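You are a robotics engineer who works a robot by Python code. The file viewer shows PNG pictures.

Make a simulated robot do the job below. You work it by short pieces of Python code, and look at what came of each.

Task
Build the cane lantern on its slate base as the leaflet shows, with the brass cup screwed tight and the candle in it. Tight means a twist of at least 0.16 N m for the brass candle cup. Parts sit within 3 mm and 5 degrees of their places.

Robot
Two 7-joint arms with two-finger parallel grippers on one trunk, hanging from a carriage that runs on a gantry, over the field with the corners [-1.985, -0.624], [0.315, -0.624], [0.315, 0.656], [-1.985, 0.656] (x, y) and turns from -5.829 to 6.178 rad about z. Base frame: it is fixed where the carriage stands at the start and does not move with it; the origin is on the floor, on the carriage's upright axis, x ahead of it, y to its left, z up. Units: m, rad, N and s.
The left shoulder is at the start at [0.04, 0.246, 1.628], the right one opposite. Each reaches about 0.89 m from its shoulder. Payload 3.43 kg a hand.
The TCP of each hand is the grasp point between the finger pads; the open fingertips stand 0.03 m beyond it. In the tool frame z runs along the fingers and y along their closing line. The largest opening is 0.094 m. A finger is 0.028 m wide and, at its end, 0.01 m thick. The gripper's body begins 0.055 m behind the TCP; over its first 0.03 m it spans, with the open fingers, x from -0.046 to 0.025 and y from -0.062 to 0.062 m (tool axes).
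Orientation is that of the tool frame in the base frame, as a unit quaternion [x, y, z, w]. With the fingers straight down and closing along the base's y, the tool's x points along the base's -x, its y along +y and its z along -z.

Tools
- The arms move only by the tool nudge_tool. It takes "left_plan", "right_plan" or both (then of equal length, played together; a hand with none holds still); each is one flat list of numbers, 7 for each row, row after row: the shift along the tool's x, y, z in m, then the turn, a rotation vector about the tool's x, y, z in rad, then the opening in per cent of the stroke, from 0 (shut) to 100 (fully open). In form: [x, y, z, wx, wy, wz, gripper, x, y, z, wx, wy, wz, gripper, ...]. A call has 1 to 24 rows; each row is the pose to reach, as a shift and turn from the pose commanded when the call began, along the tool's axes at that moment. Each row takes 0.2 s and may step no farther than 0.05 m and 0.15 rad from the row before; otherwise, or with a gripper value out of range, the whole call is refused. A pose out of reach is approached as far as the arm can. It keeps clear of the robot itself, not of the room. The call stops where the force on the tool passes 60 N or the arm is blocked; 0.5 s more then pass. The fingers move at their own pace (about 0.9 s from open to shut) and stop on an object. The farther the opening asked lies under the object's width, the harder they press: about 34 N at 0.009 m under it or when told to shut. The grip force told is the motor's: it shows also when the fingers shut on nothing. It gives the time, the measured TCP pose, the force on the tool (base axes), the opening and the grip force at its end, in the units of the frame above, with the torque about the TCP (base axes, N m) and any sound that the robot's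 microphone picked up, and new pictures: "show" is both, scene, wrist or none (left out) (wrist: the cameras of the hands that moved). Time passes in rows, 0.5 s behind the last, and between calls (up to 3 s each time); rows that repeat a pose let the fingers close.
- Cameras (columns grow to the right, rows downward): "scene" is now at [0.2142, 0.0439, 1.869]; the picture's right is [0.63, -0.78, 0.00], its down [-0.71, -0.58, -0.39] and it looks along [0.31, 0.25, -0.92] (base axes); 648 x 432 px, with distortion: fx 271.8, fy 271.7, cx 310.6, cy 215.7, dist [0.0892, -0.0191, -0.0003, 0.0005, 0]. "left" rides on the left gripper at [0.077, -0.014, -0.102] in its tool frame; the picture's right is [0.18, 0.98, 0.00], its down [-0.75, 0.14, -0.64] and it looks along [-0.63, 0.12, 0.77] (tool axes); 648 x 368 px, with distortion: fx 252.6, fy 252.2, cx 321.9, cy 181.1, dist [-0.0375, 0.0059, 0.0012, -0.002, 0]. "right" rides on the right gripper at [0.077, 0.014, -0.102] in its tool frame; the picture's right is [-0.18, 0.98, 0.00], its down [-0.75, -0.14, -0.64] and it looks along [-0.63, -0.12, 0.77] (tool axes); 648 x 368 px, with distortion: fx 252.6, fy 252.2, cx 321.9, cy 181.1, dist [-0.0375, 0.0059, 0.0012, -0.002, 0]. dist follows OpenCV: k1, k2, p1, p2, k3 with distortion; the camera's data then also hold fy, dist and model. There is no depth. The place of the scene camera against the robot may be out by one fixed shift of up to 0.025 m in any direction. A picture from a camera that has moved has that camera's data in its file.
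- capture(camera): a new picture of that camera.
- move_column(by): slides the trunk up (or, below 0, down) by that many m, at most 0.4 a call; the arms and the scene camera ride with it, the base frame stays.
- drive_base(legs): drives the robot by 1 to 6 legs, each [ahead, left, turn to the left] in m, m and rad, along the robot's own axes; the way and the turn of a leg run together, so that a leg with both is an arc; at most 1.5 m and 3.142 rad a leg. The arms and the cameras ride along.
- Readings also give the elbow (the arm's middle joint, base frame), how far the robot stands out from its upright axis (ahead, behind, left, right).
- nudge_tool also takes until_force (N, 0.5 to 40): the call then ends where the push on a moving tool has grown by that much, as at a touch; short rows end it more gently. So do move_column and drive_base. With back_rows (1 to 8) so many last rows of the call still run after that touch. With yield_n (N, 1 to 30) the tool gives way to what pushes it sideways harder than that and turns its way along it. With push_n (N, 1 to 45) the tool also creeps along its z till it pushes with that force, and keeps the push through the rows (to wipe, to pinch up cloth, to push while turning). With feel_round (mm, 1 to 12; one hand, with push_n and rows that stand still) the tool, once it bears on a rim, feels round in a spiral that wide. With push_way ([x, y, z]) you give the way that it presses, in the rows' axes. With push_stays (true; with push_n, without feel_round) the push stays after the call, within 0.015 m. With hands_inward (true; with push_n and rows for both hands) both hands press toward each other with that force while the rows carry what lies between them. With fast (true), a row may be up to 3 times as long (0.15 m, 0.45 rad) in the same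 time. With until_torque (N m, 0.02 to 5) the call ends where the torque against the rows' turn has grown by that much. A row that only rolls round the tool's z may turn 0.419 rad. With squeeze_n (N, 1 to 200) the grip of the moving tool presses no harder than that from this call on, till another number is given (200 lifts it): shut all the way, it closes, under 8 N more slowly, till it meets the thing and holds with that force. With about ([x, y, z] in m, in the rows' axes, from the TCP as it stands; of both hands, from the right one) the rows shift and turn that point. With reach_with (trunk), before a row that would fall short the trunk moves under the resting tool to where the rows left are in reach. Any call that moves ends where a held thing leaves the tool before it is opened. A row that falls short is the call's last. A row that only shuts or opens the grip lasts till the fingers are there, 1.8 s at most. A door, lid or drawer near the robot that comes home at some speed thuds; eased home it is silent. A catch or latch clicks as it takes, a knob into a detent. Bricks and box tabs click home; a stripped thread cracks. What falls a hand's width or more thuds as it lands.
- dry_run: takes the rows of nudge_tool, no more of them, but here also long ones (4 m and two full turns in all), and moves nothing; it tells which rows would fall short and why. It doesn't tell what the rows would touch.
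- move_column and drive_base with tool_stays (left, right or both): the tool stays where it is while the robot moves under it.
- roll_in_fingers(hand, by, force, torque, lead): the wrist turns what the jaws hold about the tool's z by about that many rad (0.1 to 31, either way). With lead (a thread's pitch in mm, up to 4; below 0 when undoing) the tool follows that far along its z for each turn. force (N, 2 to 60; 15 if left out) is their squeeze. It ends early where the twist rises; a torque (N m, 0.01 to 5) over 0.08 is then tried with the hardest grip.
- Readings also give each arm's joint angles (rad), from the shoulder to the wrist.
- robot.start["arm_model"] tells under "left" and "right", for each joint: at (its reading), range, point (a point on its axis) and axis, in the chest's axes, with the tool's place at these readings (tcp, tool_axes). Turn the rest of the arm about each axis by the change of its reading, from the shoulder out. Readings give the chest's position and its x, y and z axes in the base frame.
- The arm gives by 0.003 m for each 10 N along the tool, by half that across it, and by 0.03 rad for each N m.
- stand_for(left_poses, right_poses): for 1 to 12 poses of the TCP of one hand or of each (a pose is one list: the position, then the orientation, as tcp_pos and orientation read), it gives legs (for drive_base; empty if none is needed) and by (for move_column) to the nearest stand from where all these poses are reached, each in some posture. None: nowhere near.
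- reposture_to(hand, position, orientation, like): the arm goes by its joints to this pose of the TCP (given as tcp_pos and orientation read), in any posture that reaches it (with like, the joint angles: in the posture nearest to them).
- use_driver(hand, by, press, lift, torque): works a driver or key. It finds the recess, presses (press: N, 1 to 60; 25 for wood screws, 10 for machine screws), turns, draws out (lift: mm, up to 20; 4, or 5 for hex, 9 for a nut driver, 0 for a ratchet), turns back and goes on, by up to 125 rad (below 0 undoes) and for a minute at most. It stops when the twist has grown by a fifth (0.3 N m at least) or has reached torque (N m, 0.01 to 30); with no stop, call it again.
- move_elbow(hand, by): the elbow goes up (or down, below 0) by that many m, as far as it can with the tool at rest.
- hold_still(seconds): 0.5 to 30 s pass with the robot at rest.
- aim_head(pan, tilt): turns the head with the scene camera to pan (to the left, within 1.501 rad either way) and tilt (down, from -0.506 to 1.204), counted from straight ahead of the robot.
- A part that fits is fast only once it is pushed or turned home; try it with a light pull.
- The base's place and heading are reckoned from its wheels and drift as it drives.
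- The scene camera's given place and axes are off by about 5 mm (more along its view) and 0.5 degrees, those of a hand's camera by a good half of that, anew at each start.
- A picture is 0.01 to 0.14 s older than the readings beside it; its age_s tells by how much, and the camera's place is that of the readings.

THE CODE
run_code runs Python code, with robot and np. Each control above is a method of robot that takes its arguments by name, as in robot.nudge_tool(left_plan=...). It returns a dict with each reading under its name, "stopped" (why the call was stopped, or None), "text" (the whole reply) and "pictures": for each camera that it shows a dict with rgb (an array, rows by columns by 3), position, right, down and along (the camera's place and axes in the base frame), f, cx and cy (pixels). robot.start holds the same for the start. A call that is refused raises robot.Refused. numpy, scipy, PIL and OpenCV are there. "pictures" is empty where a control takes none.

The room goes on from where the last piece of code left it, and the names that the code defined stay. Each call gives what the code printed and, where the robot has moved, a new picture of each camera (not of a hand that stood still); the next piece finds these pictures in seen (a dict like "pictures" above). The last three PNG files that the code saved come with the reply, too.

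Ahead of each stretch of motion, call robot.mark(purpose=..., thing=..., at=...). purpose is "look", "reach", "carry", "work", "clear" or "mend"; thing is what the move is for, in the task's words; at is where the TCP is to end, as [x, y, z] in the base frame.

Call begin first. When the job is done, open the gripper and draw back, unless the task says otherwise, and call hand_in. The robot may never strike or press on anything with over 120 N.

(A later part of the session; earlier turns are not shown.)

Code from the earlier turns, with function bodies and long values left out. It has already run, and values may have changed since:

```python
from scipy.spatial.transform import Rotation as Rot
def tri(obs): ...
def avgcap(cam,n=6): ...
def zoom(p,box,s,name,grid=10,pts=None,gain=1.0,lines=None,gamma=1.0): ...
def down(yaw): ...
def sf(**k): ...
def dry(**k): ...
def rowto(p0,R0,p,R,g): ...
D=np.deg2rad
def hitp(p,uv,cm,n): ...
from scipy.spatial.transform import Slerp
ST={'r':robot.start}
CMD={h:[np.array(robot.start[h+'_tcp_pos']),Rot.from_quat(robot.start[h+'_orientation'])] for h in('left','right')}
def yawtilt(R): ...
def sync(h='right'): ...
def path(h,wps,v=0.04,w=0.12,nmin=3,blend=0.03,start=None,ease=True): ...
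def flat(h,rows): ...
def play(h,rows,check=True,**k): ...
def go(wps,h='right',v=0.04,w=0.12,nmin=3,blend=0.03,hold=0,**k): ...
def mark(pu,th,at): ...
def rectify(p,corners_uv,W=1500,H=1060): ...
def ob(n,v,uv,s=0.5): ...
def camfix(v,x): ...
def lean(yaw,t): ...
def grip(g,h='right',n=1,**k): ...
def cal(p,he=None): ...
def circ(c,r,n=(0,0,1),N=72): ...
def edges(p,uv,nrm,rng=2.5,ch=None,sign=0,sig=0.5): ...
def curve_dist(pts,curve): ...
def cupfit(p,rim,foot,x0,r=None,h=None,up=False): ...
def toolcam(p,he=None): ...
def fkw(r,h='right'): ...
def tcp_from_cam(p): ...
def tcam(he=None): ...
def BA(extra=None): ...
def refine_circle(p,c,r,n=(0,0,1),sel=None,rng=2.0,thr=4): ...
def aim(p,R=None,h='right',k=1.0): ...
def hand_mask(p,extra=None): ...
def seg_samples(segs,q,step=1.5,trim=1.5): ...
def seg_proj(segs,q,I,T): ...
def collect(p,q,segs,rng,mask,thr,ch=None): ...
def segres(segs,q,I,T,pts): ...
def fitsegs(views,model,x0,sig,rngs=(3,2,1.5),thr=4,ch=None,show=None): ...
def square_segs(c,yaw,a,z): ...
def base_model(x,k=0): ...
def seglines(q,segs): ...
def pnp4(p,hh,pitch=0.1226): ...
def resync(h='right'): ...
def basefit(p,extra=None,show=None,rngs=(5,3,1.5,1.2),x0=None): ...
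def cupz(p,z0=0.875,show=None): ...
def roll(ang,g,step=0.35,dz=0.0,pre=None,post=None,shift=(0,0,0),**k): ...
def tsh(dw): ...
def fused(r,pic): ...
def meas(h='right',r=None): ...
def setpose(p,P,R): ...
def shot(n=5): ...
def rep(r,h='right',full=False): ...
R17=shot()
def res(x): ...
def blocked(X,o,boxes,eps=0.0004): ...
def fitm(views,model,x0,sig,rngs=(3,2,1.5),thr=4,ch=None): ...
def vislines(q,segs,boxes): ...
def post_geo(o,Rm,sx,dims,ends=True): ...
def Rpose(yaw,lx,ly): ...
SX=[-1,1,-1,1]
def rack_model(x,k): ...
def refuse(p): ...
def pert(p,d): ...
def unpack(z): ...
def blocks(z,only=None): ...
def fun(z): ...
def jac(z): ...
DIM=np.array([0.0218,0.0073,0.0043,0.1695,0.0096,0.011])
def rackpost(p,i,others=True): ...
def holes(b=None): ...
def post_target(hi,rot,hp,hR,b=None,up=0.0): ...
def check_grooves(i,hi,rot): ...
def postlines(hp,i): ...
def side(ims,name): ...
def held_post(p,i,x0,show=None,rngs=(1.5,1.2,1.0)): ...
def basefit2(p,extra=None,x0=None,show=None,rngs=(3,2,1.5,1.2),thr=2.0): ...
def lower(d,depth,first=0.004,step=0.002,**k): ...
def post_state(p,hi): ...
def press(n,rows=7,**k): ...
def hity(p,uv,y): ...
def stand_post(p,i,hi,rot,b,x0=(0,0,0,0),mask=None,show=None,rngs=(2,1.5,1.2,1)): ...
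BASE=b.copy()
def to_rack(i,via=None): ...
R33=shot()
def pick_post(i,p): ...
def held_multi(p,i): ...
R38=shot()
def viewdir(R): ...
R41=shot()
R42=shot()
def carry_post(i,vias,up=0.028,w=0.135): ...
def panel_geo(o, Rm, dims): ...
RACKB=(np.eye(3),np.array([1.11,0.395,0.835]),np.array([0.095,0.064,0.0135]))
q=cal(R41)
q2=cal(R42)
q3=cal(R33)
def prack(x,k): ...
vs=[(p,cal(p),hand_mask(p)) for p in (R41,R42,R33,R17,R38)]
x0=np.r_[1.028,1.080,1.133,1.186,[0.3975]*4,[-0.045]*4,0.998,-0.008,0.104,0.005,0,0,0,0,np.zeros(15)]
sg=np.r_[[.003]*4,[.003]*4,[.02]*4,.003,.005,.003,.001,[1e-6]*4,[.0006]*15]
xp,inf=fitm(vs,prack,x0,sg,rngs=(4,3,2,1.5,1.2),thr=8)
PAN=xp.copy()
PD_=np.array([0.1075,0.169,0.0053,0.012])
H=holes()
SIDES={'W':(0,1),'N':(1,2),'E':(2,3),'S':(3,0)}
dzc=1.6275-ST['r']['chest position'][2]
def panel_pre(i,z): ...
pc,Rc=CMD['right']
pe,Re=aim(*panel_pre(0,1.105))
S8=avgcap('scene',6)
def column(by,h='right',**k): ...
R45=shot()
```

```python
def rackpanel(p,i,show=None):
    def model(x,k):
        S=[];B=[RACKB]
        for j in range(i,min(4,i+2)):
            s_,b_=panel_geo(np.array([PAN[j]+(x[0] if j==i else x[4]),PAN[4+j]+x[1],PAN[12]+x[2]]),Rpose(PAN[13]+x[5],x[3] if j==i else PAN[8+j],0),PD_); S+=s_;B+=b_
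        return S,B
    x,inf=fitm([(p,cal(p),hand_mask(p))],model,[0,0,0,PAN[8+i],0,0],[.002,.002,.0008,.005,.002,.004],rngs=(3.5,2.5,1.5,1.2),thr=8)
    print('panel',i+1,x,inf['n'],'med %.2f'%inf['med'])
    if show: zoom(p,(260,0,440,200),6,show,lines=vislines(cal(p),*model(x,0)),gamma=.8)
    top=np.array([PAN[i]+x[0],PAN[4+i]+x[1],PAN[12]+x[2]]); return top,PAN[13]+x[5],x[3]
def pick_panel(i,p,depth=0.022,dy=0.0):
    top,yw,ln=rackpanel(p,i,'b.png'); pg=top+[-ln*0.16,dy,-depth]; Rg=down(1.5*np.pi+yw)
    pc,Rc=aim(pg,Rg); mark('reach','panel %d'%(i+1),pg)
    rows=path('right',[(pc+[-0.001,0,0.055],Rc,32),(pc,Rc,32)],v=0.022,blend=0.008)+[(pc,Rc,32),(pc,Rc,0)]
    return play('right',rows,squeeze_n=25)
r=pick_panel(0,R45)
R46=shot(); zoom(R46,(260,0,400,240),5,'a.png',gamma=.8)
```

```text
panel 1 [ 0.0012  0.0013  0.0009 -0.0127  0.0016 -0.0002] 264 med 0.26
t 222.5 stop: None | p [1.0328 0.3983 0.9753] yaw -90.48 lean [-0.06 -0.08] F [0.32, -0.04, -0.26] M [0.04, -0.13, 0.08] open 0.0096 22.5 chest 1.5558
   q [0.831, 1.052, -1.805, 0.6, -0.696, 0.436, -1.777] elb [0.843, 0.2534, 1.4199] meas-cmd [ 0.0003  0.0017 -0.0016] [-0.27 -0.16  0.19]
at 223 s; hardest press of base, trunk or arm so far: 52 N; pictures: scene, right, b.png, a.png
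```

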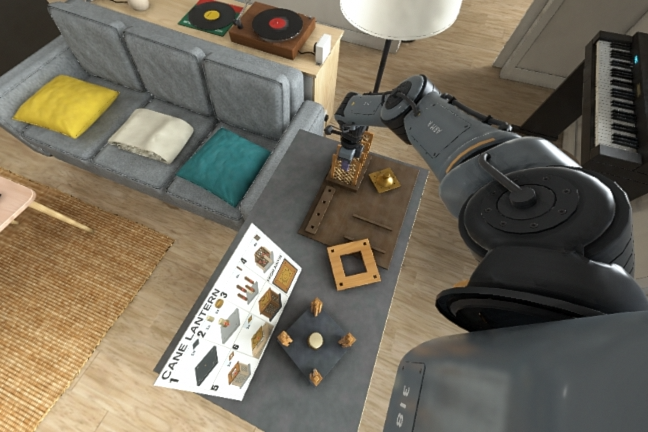

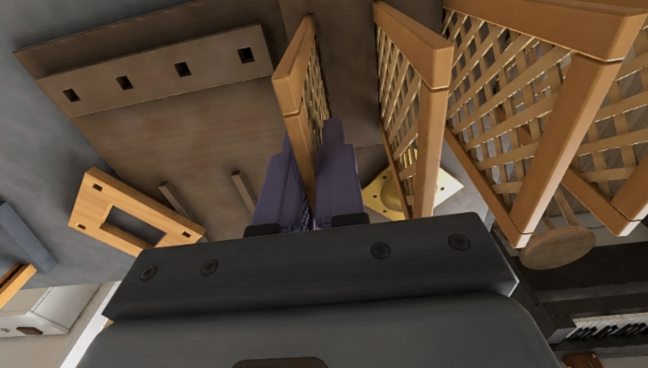

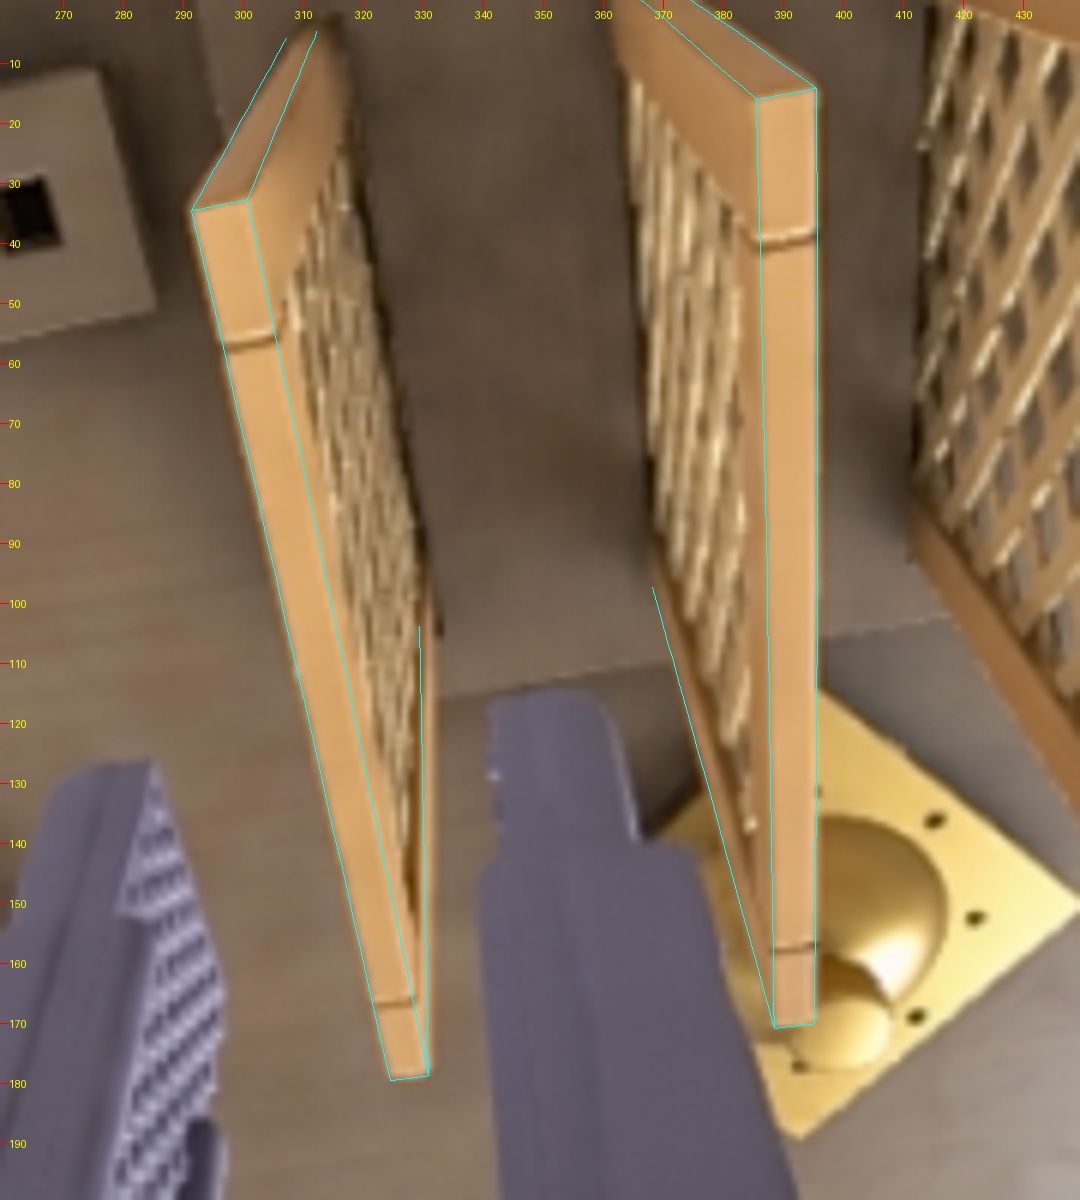

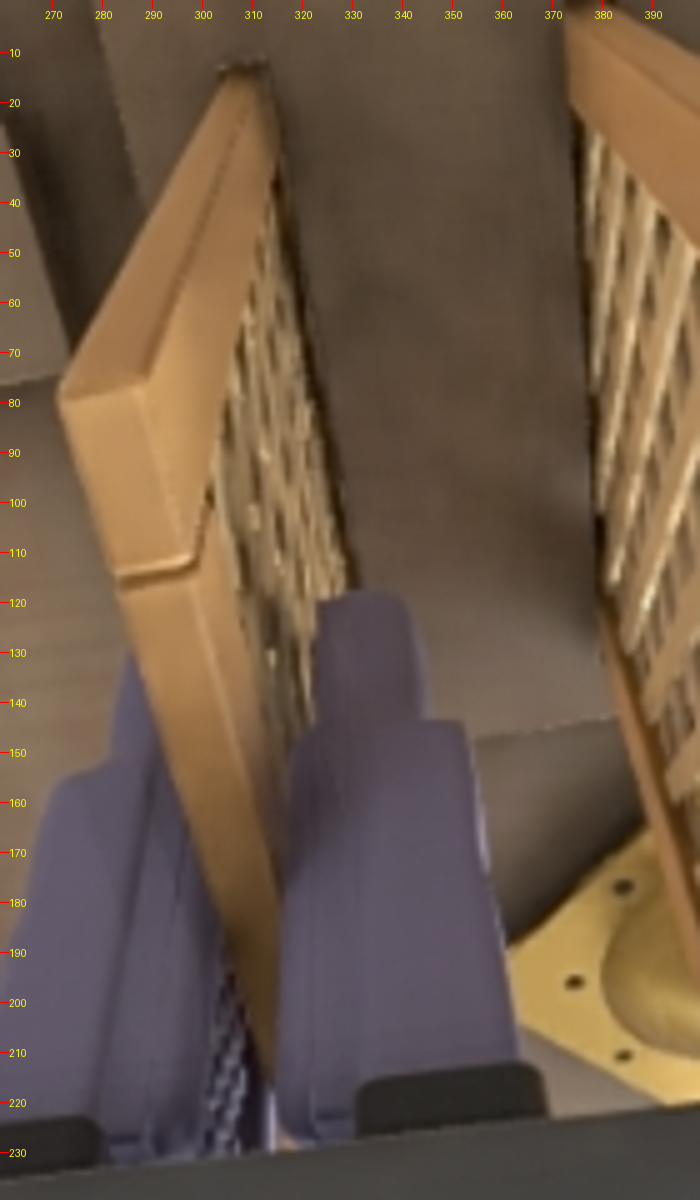

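```python
cW=(H[0]+H[1])/2
mark('carry','panel 1',[cW[0],cW[1],0.993])
r=column(0.07)
R47=shot(); zoom(R47,(260,0,400,240),5,'a.png',gamma=.8)
zoom(R47,(285,0,345,130),10,'b.png',gamma=.7)
```

```text
t 223.9 stop: None | p [1.0313 0.3978 1.0456] yaw -90.51 lean [0.   0.04] F [0.1, 0.4, -1.4] M [-0.01, 0.01, -0.01] open 0.0095 22.2 chest 1.6257
   q [0.836, 1.058, -1.812, 0.611, -0.695, 0.436, -1.772] elb [0.8457, 0.2529, 1.4891] meas-cmd [-0.0012  0.0012 -0.0013] [-0.39 -0.1   0.16]
at 224 s; hardest press of base, trunk or arm so far: 52 N; pictures: scene, right, left, a.png, b.png
```

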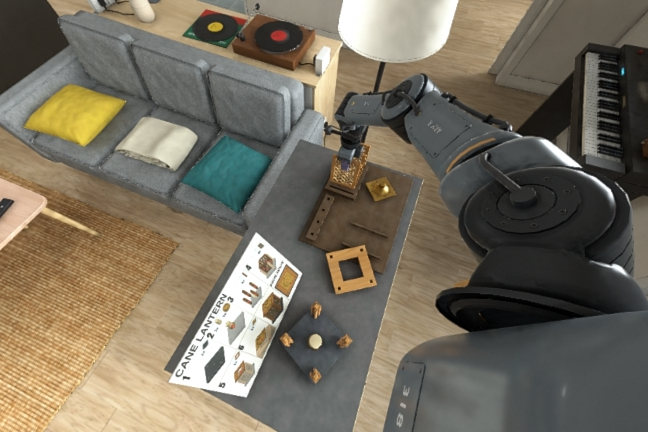

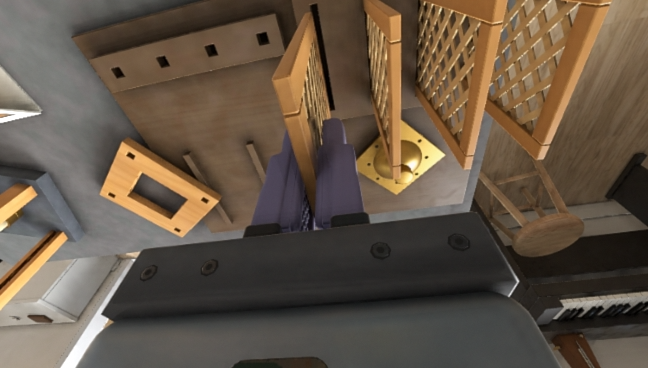

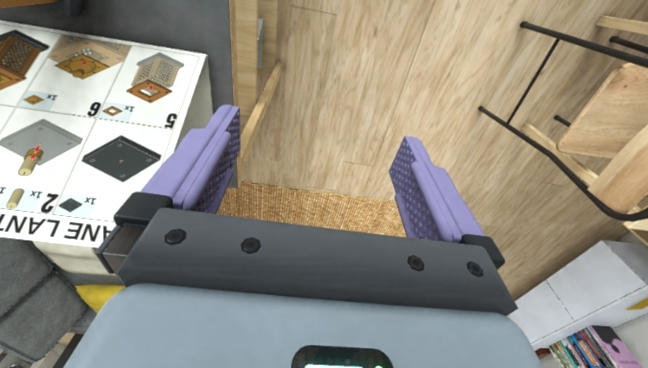

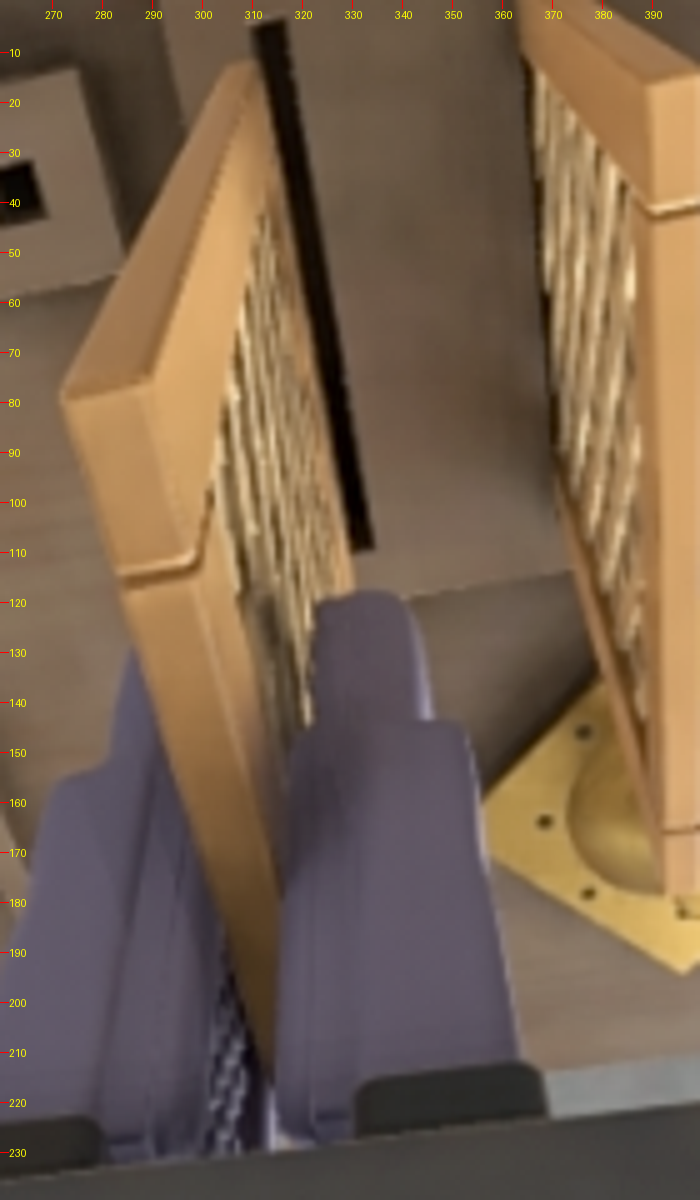

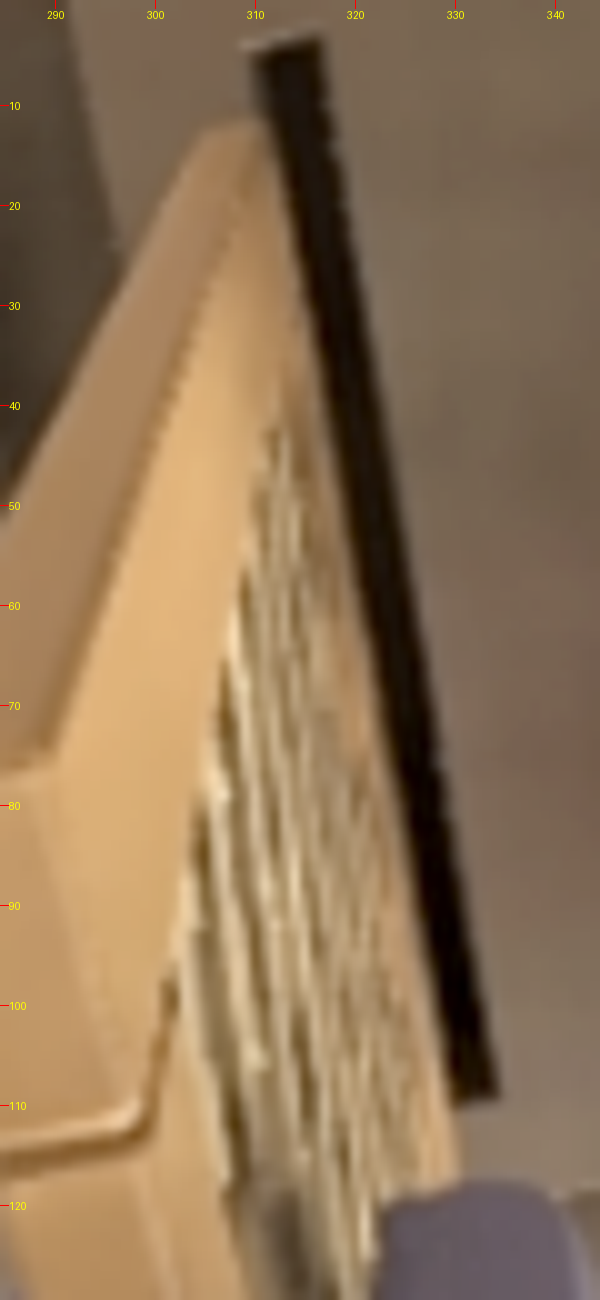

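```python
Rtp=down(1.5*np.pi).inv().as_matrix()
def hpanel_model(x,k=0): return panel_geo(x[:3],Rtp@Rpose(x[3],x[4],x[5]),PD_)
def held_panel(p,x0,show=None,rngs=(2.5,2,1.5,1.2)):
    x,inf=fitm([(p,tcam(),hand_mask(p))],hpanel_model,x0,[.001,.0005,.001,.004,.01,.004],rngs=rngs,thr=5)
    R_=Rot.from_matrix(Rtp@Rpose(*x[3:])); bot=x[:3]+R_.apply([0,0,-PD_[1]])
    print('held panel top',x[:3],np.degrees(x[3:]),'bottom',bot,(np.abs(inf['rr'])<.4).sum(),inf['n'])
    if show: zoom(p,(260,0,360,200),6.5,show,gamma=.8,lines=vislines(tcam(),*hpanel_model(x)))
    return x,R_,bot
hx,hRp,hb=held_panel(R47,[0,0,-0.0235,0,0,0],'a.png')
```

```text
held panel top [ 0.0021  0.0012 -0.0269] [-0.1334 -0.0237  0.0735] bottom [0.0019 0.0013 0.1421] 116 152
at 224 s; hardest press of base, trunk or arm so far: 52 N; pictures: a.png
```

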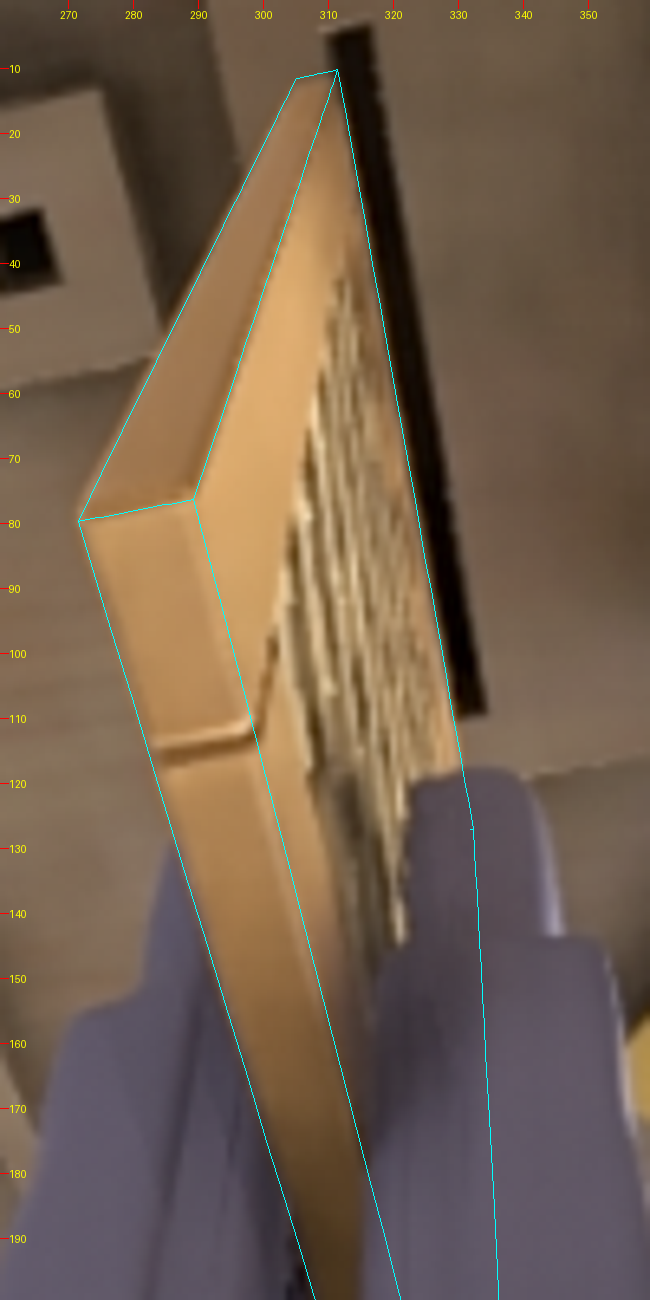

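```python
def held_panel(p,x0,show=None,rngs=(2.5,2,1.5,1.2),freeT=False):
    def model(x,k=0):
        S,B=panel_geo(x[:3],Rtp@Rpose(x[3],x[4],x[5]),[PD_[0],PD_[1],x[6],0]); 
        return S+[s_ for j,s_ in enumerate(S) if j in(9,11)]*6,B
    x,inf=fitm([(p,tcam(),hand_mask(p))],model,np.r_[x0[:6],PD_[2]],[.001,.0003,.0004,.004,.01,.006,.001 if freeT else 1e-6],rngs=rngs,thr=4)
    R_=Rot.from_matrix(Rtp@Rpose(*x[3:6])); bot=x[:3]+R_.apply([0,0,-PD_[1]])
    print('held panel top',x[:3],np.degrees(x[3:6]),'T',x[6],'bottom',bot,(np.abs(inf['rr'])<.4).sum(),inf['n'])
    if show: side([zoom(p,(260,0,360,200),6.5,'t.png',gamma=.8,lines=vislines(tcam(),*model(x))),zoom(p,(290,0,330,50),20,'t.png',gamma=.8,lines=vislines(tcam(),*model(x)))],show)
    return x,R_,bot
PD_[2]=0.0057
hx,hRp,hb=held_panel(R47,[0,0,-0.0235,0,0,0],'a.png',freeT=True)
```

```text
held panel top [ 0.0011  0.0004 -0.0231] [-0.0151 -0.1446  0.0226] T 0.00574125186122743 bottom [0.001  0.0008 0.1459] 139 173
at 224 s; hardest press of base, trunk or arm so far: 52 N; pictures: a.png
```

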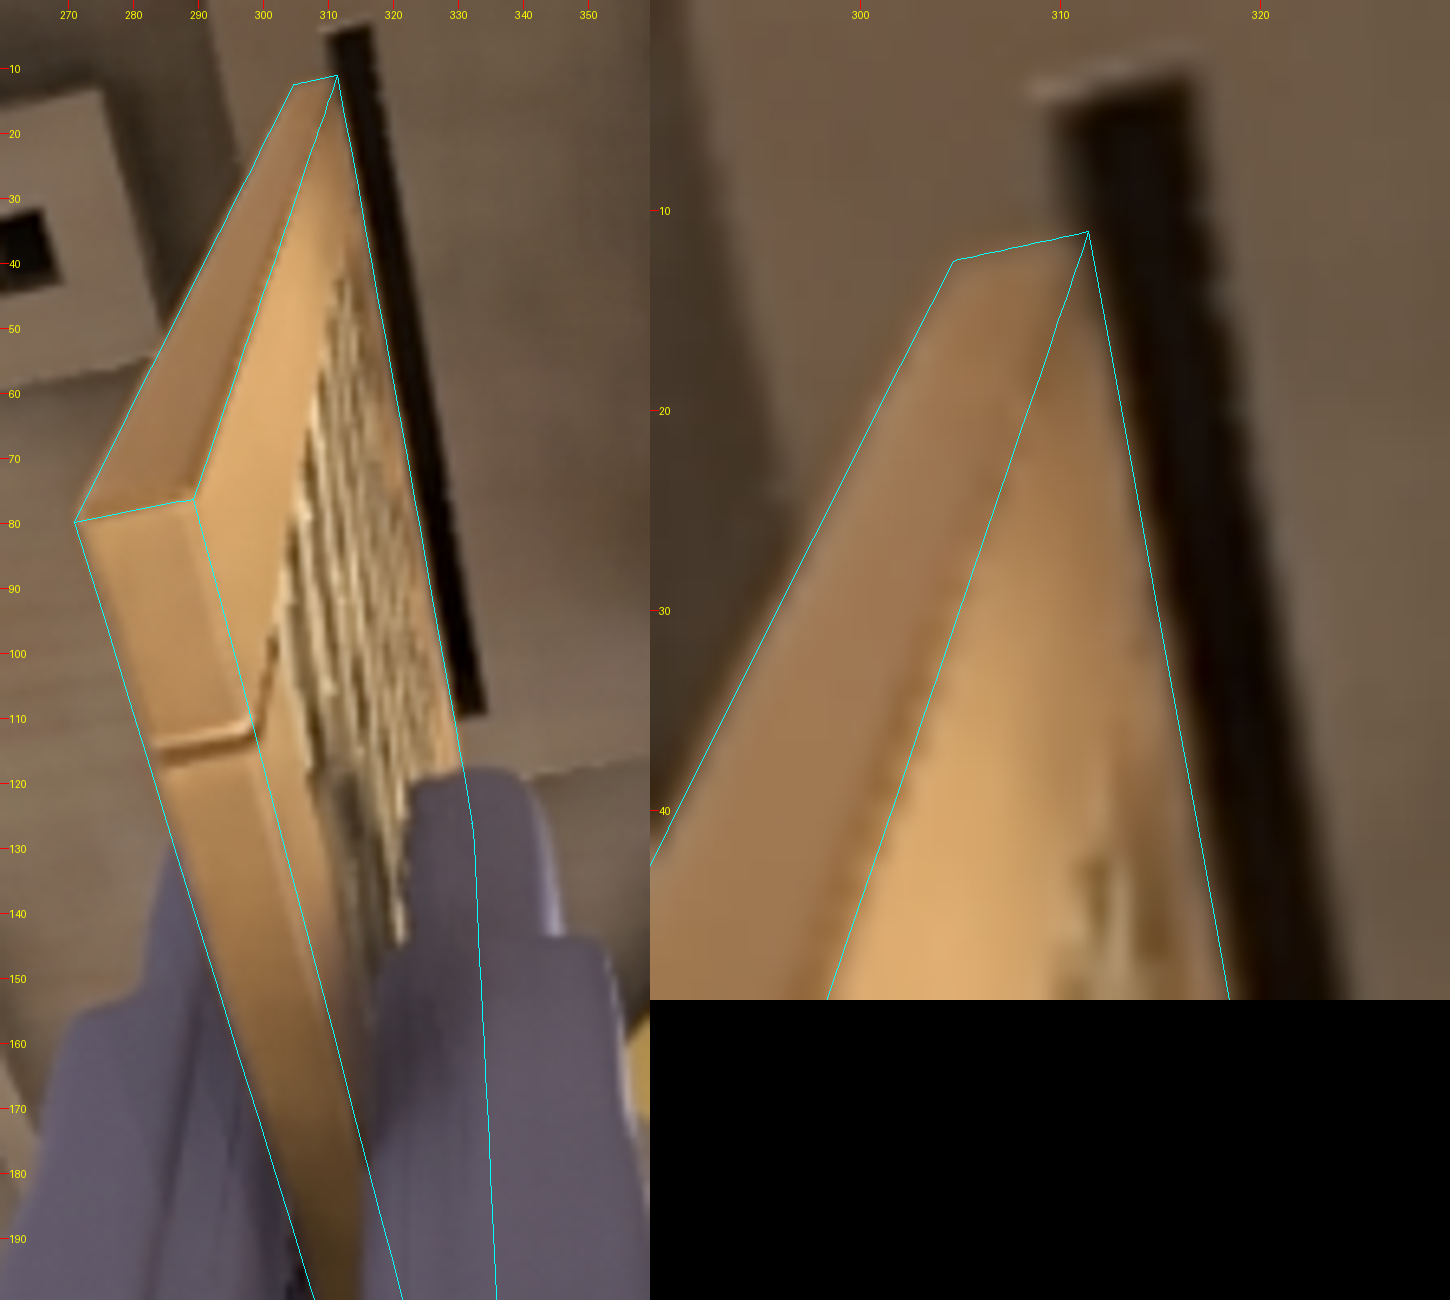

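```python
PD_[2]=hx[6]
YAW={'W':247,'E':247,'N':337,'S':337}
def panel_target(nm,zb,tops=None):
    a,b_=SIDES[nm]; T_=holes() if tops is None else tops; v=T_[a][:2]-T_[b_][:2]
    if v@np.array([np.cos(D(YAW[nm])),np.sin(D(YAW[nm]))])<0: v=-v
    yw=np.arctan2(v[1],v[0]); Rp=Rot.from_euler('z',yw-1.5*np.pi); Rt=Rp*hRp.inv()
    return np.r_[(T_[a][:2]+T_[b_][:2])/2,zb]-Rt.apply(hb),Rt
pt,Rt=panel_target('W',1.042); print(pt,yawtilt(Rt))
pv=pt+Rt.apply([0.012,0.073,0]); pv[2]=pt[2]
pe,Re=aim(pv,Rt); pc,Rc=CMD['right']
r=go([(pc+[-0.06,-0.01,0.05],Rc,0),([0.72,0.33,pe[2]],Slerp([0,1],Rot.concatenate([Rc,Re]))(0.6),0),(pe,Re,0)],v=0.04)
R48=shot()
POSTS={1:(0,np.pi/2),0:(1,np.pi/2),2:(2,0.0),3:(3,np.pi)}  # hole -> (post, rot)
DEV=np.zeros((4,5)) # foot dx,dy, lean x,y, twist
def lantern(b,dev=None,zf=None,panels=()):
    dev=DEV if dev is None else dev; S=[];B=[]; Hh=holes(b)
    for hi in range(4):
        i,rot=POSTS[hi]; s_,b_=post_geo(Hh[hi]+[dev[hi,0],dev[hi,1],0.0015],Rpose(b[3]+rot+dev[hi,4],dev[hi,2],dev[hi,3]),SX[i],DIM); S+=s_;B+=b_
    S+=square_segs(b[:2],b[3],b[6],b[2])
    B.append((np.eye(3),np.r_[b[:2],0.888],np.array([.021,.021,.045])))
    for nm in panels:
        a,c_=SIDES[nm]; v=Hh[a]-Hh[c_]; B+=panel_geo(np.r_[(Hh[a]+Hh[c_])[:2]/2,b[2]+0.17],Rpose(np.arctan2(v[1],v[0])-np.pi/2,0,0),PD_)[1]
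    return S,B
panm=[[(302,9),(314,8),(335,125),(320,235),(300,235),(268,79)]]
zoom(R48,(220,0,440,200),6,'a.png',lines=vislines(cal(R48),*lantern(BASE)))
```

```text
[0.3764 0.2946 1.1879] (np.float64(-113.18246765197613), array([ 0.124 , -0.0777]))
t 228.0 stop: None | p [0.4496 0.2753 1.1895] yaw -113.09 lean [ 0.25 -0.08] F [-0.2, 0.7, -0.7] M [-0.02, 0.01, -0.01] open 0.0095 22.1 chest 1.6221
   q [1.309, 0.45, -2.08, 2.372, -1.285, -0.611, 0.709] elb [0.6862, 0.4189, 1.527] meas-cmd [ 0.0002 -0.0004  0.0003] [-0.39  0.18  0.25]
at 228 s; hardest press of base, trunk or arm so far: 52 N; pictures: scene, right, a.png
```

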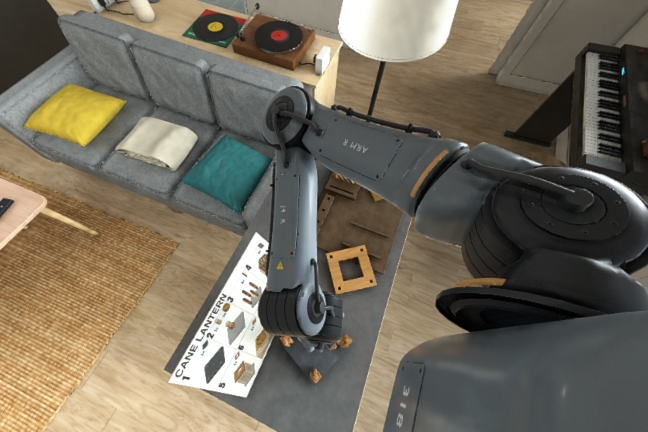

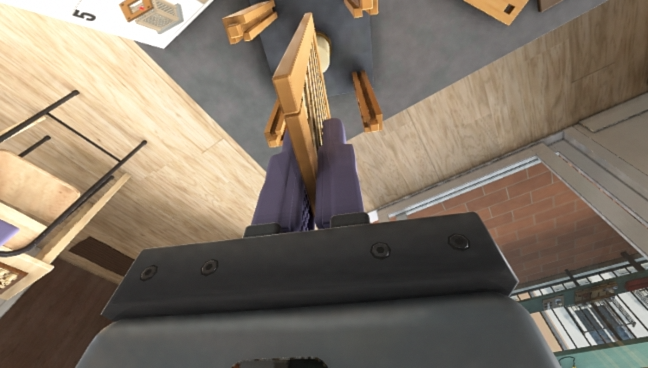

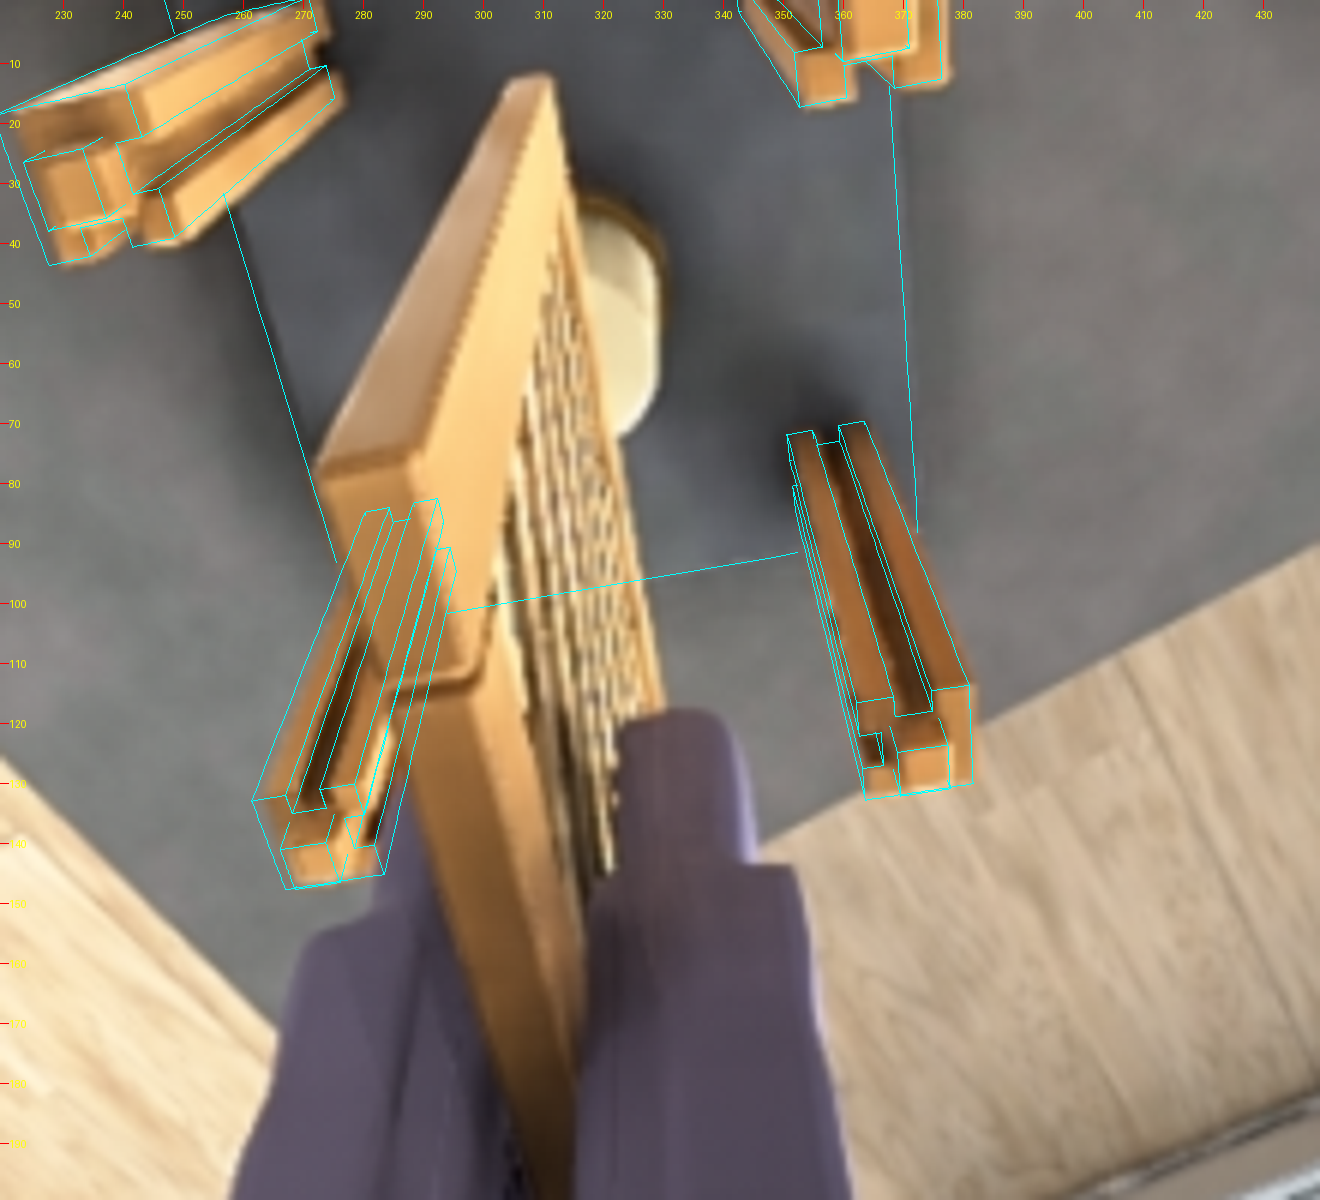

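```python
def lantern_fit(p,masks,panels=(),dev0=None,sdev=(.0004,.0004,.002,.002,.015),show=None,rngs=(3,2,1.5,1.2,1),box=(220,0,440,200),b0=None):
    dev0=DEV if dev0 is None else dev0; b0=BASE if b0 is None else b0
    def model(x,k=0):
        b=b0.copy(); b[:4]=x[:4]; return lantern(b,x[4:].reshape(4,5),panels=panels)
    q=cal(p); vw=[(p,q,hand_mask(p,masks))]
    x0=np.r_[b0[:4],dev0.ravel()]
    x,inf=fitm(vw,model,x0,np.r_[.003,.003,.0006,.002,[1e-6]*20],rngs=rngs[:2],thr=6)
    x,inf=fitm(vw,model,x,np.r_[.003,.003,.0004,.001,np.tile(sdev,4)],rngs=rngs[2:],thr=6)
    b=b0.copy(); b[:4]=x[:4]; dev=x[4:].reshape(4,5)
    tops=holes(b)+np.c_[dev[:,:2]+dev[:,2:4]*DIM[3],np.full(4,DIM[3]+0.0015)]
    print('lantern',b[:4],(np.abs(inf['rr'])<.4).sum(),inf['n'],'top dev mm',np.round((tops-holes(b))[:,:2]*1000,1).tolist(),'twist',np.round(np.degrees(dev[:,4]),1))
    if show: zoom(p,box,6,show,lines=vislines(q,*model(x)),gamma=.8)
    return b,dev,tops
b,dev,tops=lantern_fit(R48,panm,show='a.png')
hx2,_,hb2=held_panel(R48,hx)
pt,Rt=panel_target('W',1.03,tops); print(pt,yawtilt(Rt),np.linalg.norm(tops[0]-tops[1]))
```

```text
lantern [ 0.4354  0.2692  0.8436 -0.4065] 390 538 top dev mm [[-0.4, 0.3], [-0.3, 0.4], [-0.2, 0.5], [-0.4, 1.1]] twist [ 0.3 -2.7 -0.8  1.3]
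held panel top [ 0.0011 -0.0001 -0.0239] [-0.2175 -0.2464  0.1324] T 0.005741278411648018 bottom [0.0007 0.0007 0.1451] 118 148
[0.3776 0.2931 1.1759] (np.float64(-113.27816529146689), array([ 0.1239, -0.0779])) 0.12339618465123113
at 228 s; hardest press of base, trunk or arm so far: 52 N; pictures: a.png
```

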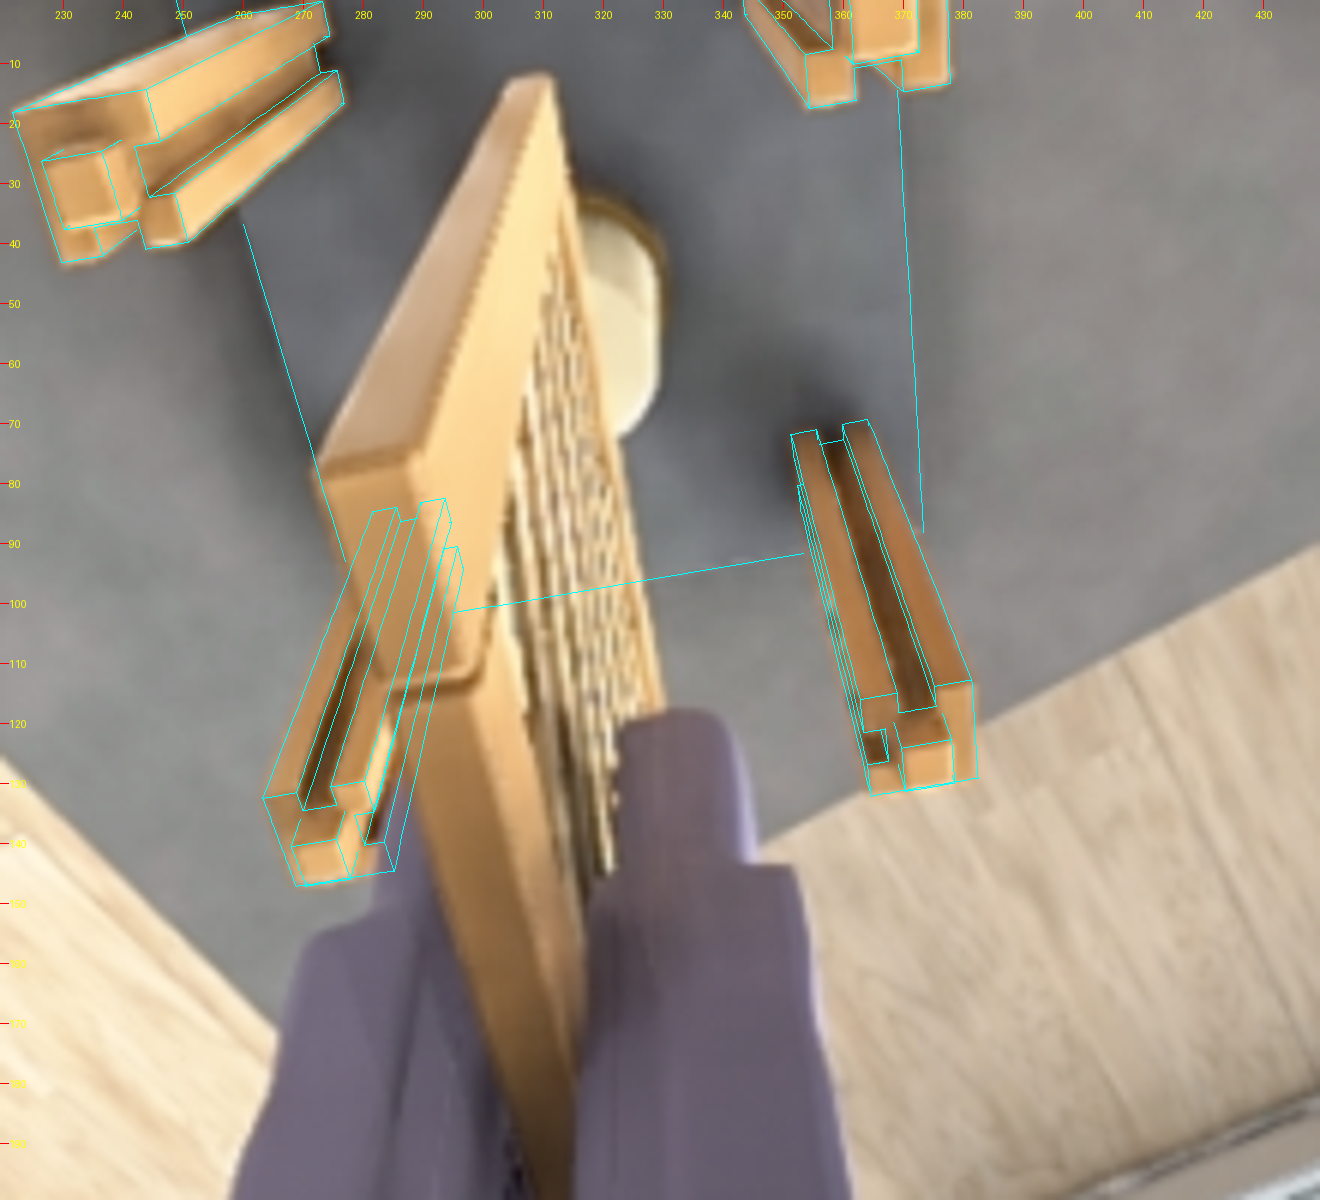

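```python
for pit in (0.1232,0.1226,0.122):
    b0=BASE.copy(); b0[4]=pit; b0[6]=0.1711*pit/0.1232; b0[2]=0.8452
    b,dev,tops=lantern_fit(R48,panm,b0=b0); print(pit,panel_target('W',1.03,tops)[0],np.linalg.norm(tops-np.roll(tops,1,0),axis=1),tops[:,2].mean())
```

```text
lantern [ 0.4354  0.2692  0.8437 -0.4067] 389 538 top dev mm [[-0.3, 0.3], [-0.3, 0.4], [-0.2, 0.5], [-0.4, 1.2]] twist [ 0.3 -2.7 -0.8  1.3]
0.1232 [0.3776 0.2931 1.1759] [0.1228 0.1234 0.1232 0.1227] 1.014592729301255
lantern [ 0.4356  0.2695  0.845  -0.4064] 390 535 top dev mm [[-0.2, 0.3], [-0.2, 0.5], [-0.1, 0.6], [-0.4, 1.2]] twist [ 0.3 -2.5 -0.9  1.5]
0.1226 [0.3783 0.2933 1.1759] [0.1221 0.1228 0.1226 0.1221] 1.0159179793999418
lantern [ 0.4359  0.2699  0.8462 -0.4058] 376 538 top dev mm [[-0.2, 0.2], [-0.2, 0.4], [-0.1, 0.5], [-0.4, 1.1]] twist [ 0.3 -2.4 -1.   1.5]
0.122 [0.3788 0.2935 1.1759] [0.1215 0.1222 0.122  0.1216] 1.0170861440398729
at 228 s; hardest press of base, trunk or arm so far: 52 N; pictures: none, as the robot has not moved
```

```python
BASE[4]=0.1226; BASE[6]=0.1703; BASE[2]=0.8455
b,dev,tops=lantern_fit(R48,panm); DEV=dev.copy(); DEV[:,:2]-=DEV[:,:2].mean(0); DEV[:,2:4]-=DEV[:,2:4].mean(0)
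hb=(hb+hb2)/2
pt,Rt=panel_target('W',1.031,tops); pe,Re=aim(pt,Rt)
r=go([(pe+[0.01,0,0.007],Re,0),(pe,Re,0)],v=0.025,blend=0.005)
R49=shot()
b,dev,tops=lantern_fit(R49,panm,show='a.png',sdev=(.0002,.0002,.0005,.0005,.005),box=(260,0,480,200))
def panel_err(p,nm,tops):
    P,R=p['tcp']; a,b_=SIDES[nm]; Rp=R*hRp; c=P+R.apply(hb); w=Rp.apply([0,1,0]); n=Rp.apply([1,0,0]); out=[]
    for t in (tops[a],tops[b_]): e=t-c; out.append(((e@w)*1000,(e@n)*1000))
    m=(tops[a]+tops[b_])/2-c
    print('posts in panel frame (along, across) mm',np.round(out,1).tolist(),'mid-bottom',m,'panel lean',np.round(np.degrees(Rp.apply([0,0,1])[:2]),2)); return m
m=panel_err(R49,'W',tops)
```

```text
lantern [ 0.4356  0.2695  0.845  -0.4064] 385 536 top dev mm [[-0.2, 0.3], [-0.2, 0.5], [-0.1, 0.6], [-0.4, 1.2]] twist [ 0.3 -2.5 -0.9  1.5]
t 229.7 stop: None | p [0.3776 0.2926 1.176 ] yaw -113.15 lean [-0.14 -0.32] F [-0.4, 0.2, -0.1] M [0.03, 0.0, 0.01] open 0.0095 21.8 chest 1.6241
   q [1.314, 0.202, -2.058, 2.183, -1.267, -0.517, 0.782] elb [0.6066, 0.4405, 1.5225] meas-cmd [-0.0006 -0.0013 -0.0003] [-0.15 -0.09  0.37]
lantern [ 0.4344  0.2685  0.8425 -0.4   ] 388 477 top dev mm [[0.0, -0.4], [-0.4, 0.1], [0.1, -0.1], [-0.3, 0.6]] twist [-2.  -2.6 -0.9  0.6]
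posts in panel frame (along, across) mm [[-63.6, 0.1], [59.4, -1.1]] mid-bottom [-0.0012 -0.0017 -0.0171] panel lean [-0.27 -0.24]
at 230 s; hardest press of base, trunk or arm so far: 52 N; pictures: scene, right, a.png
```

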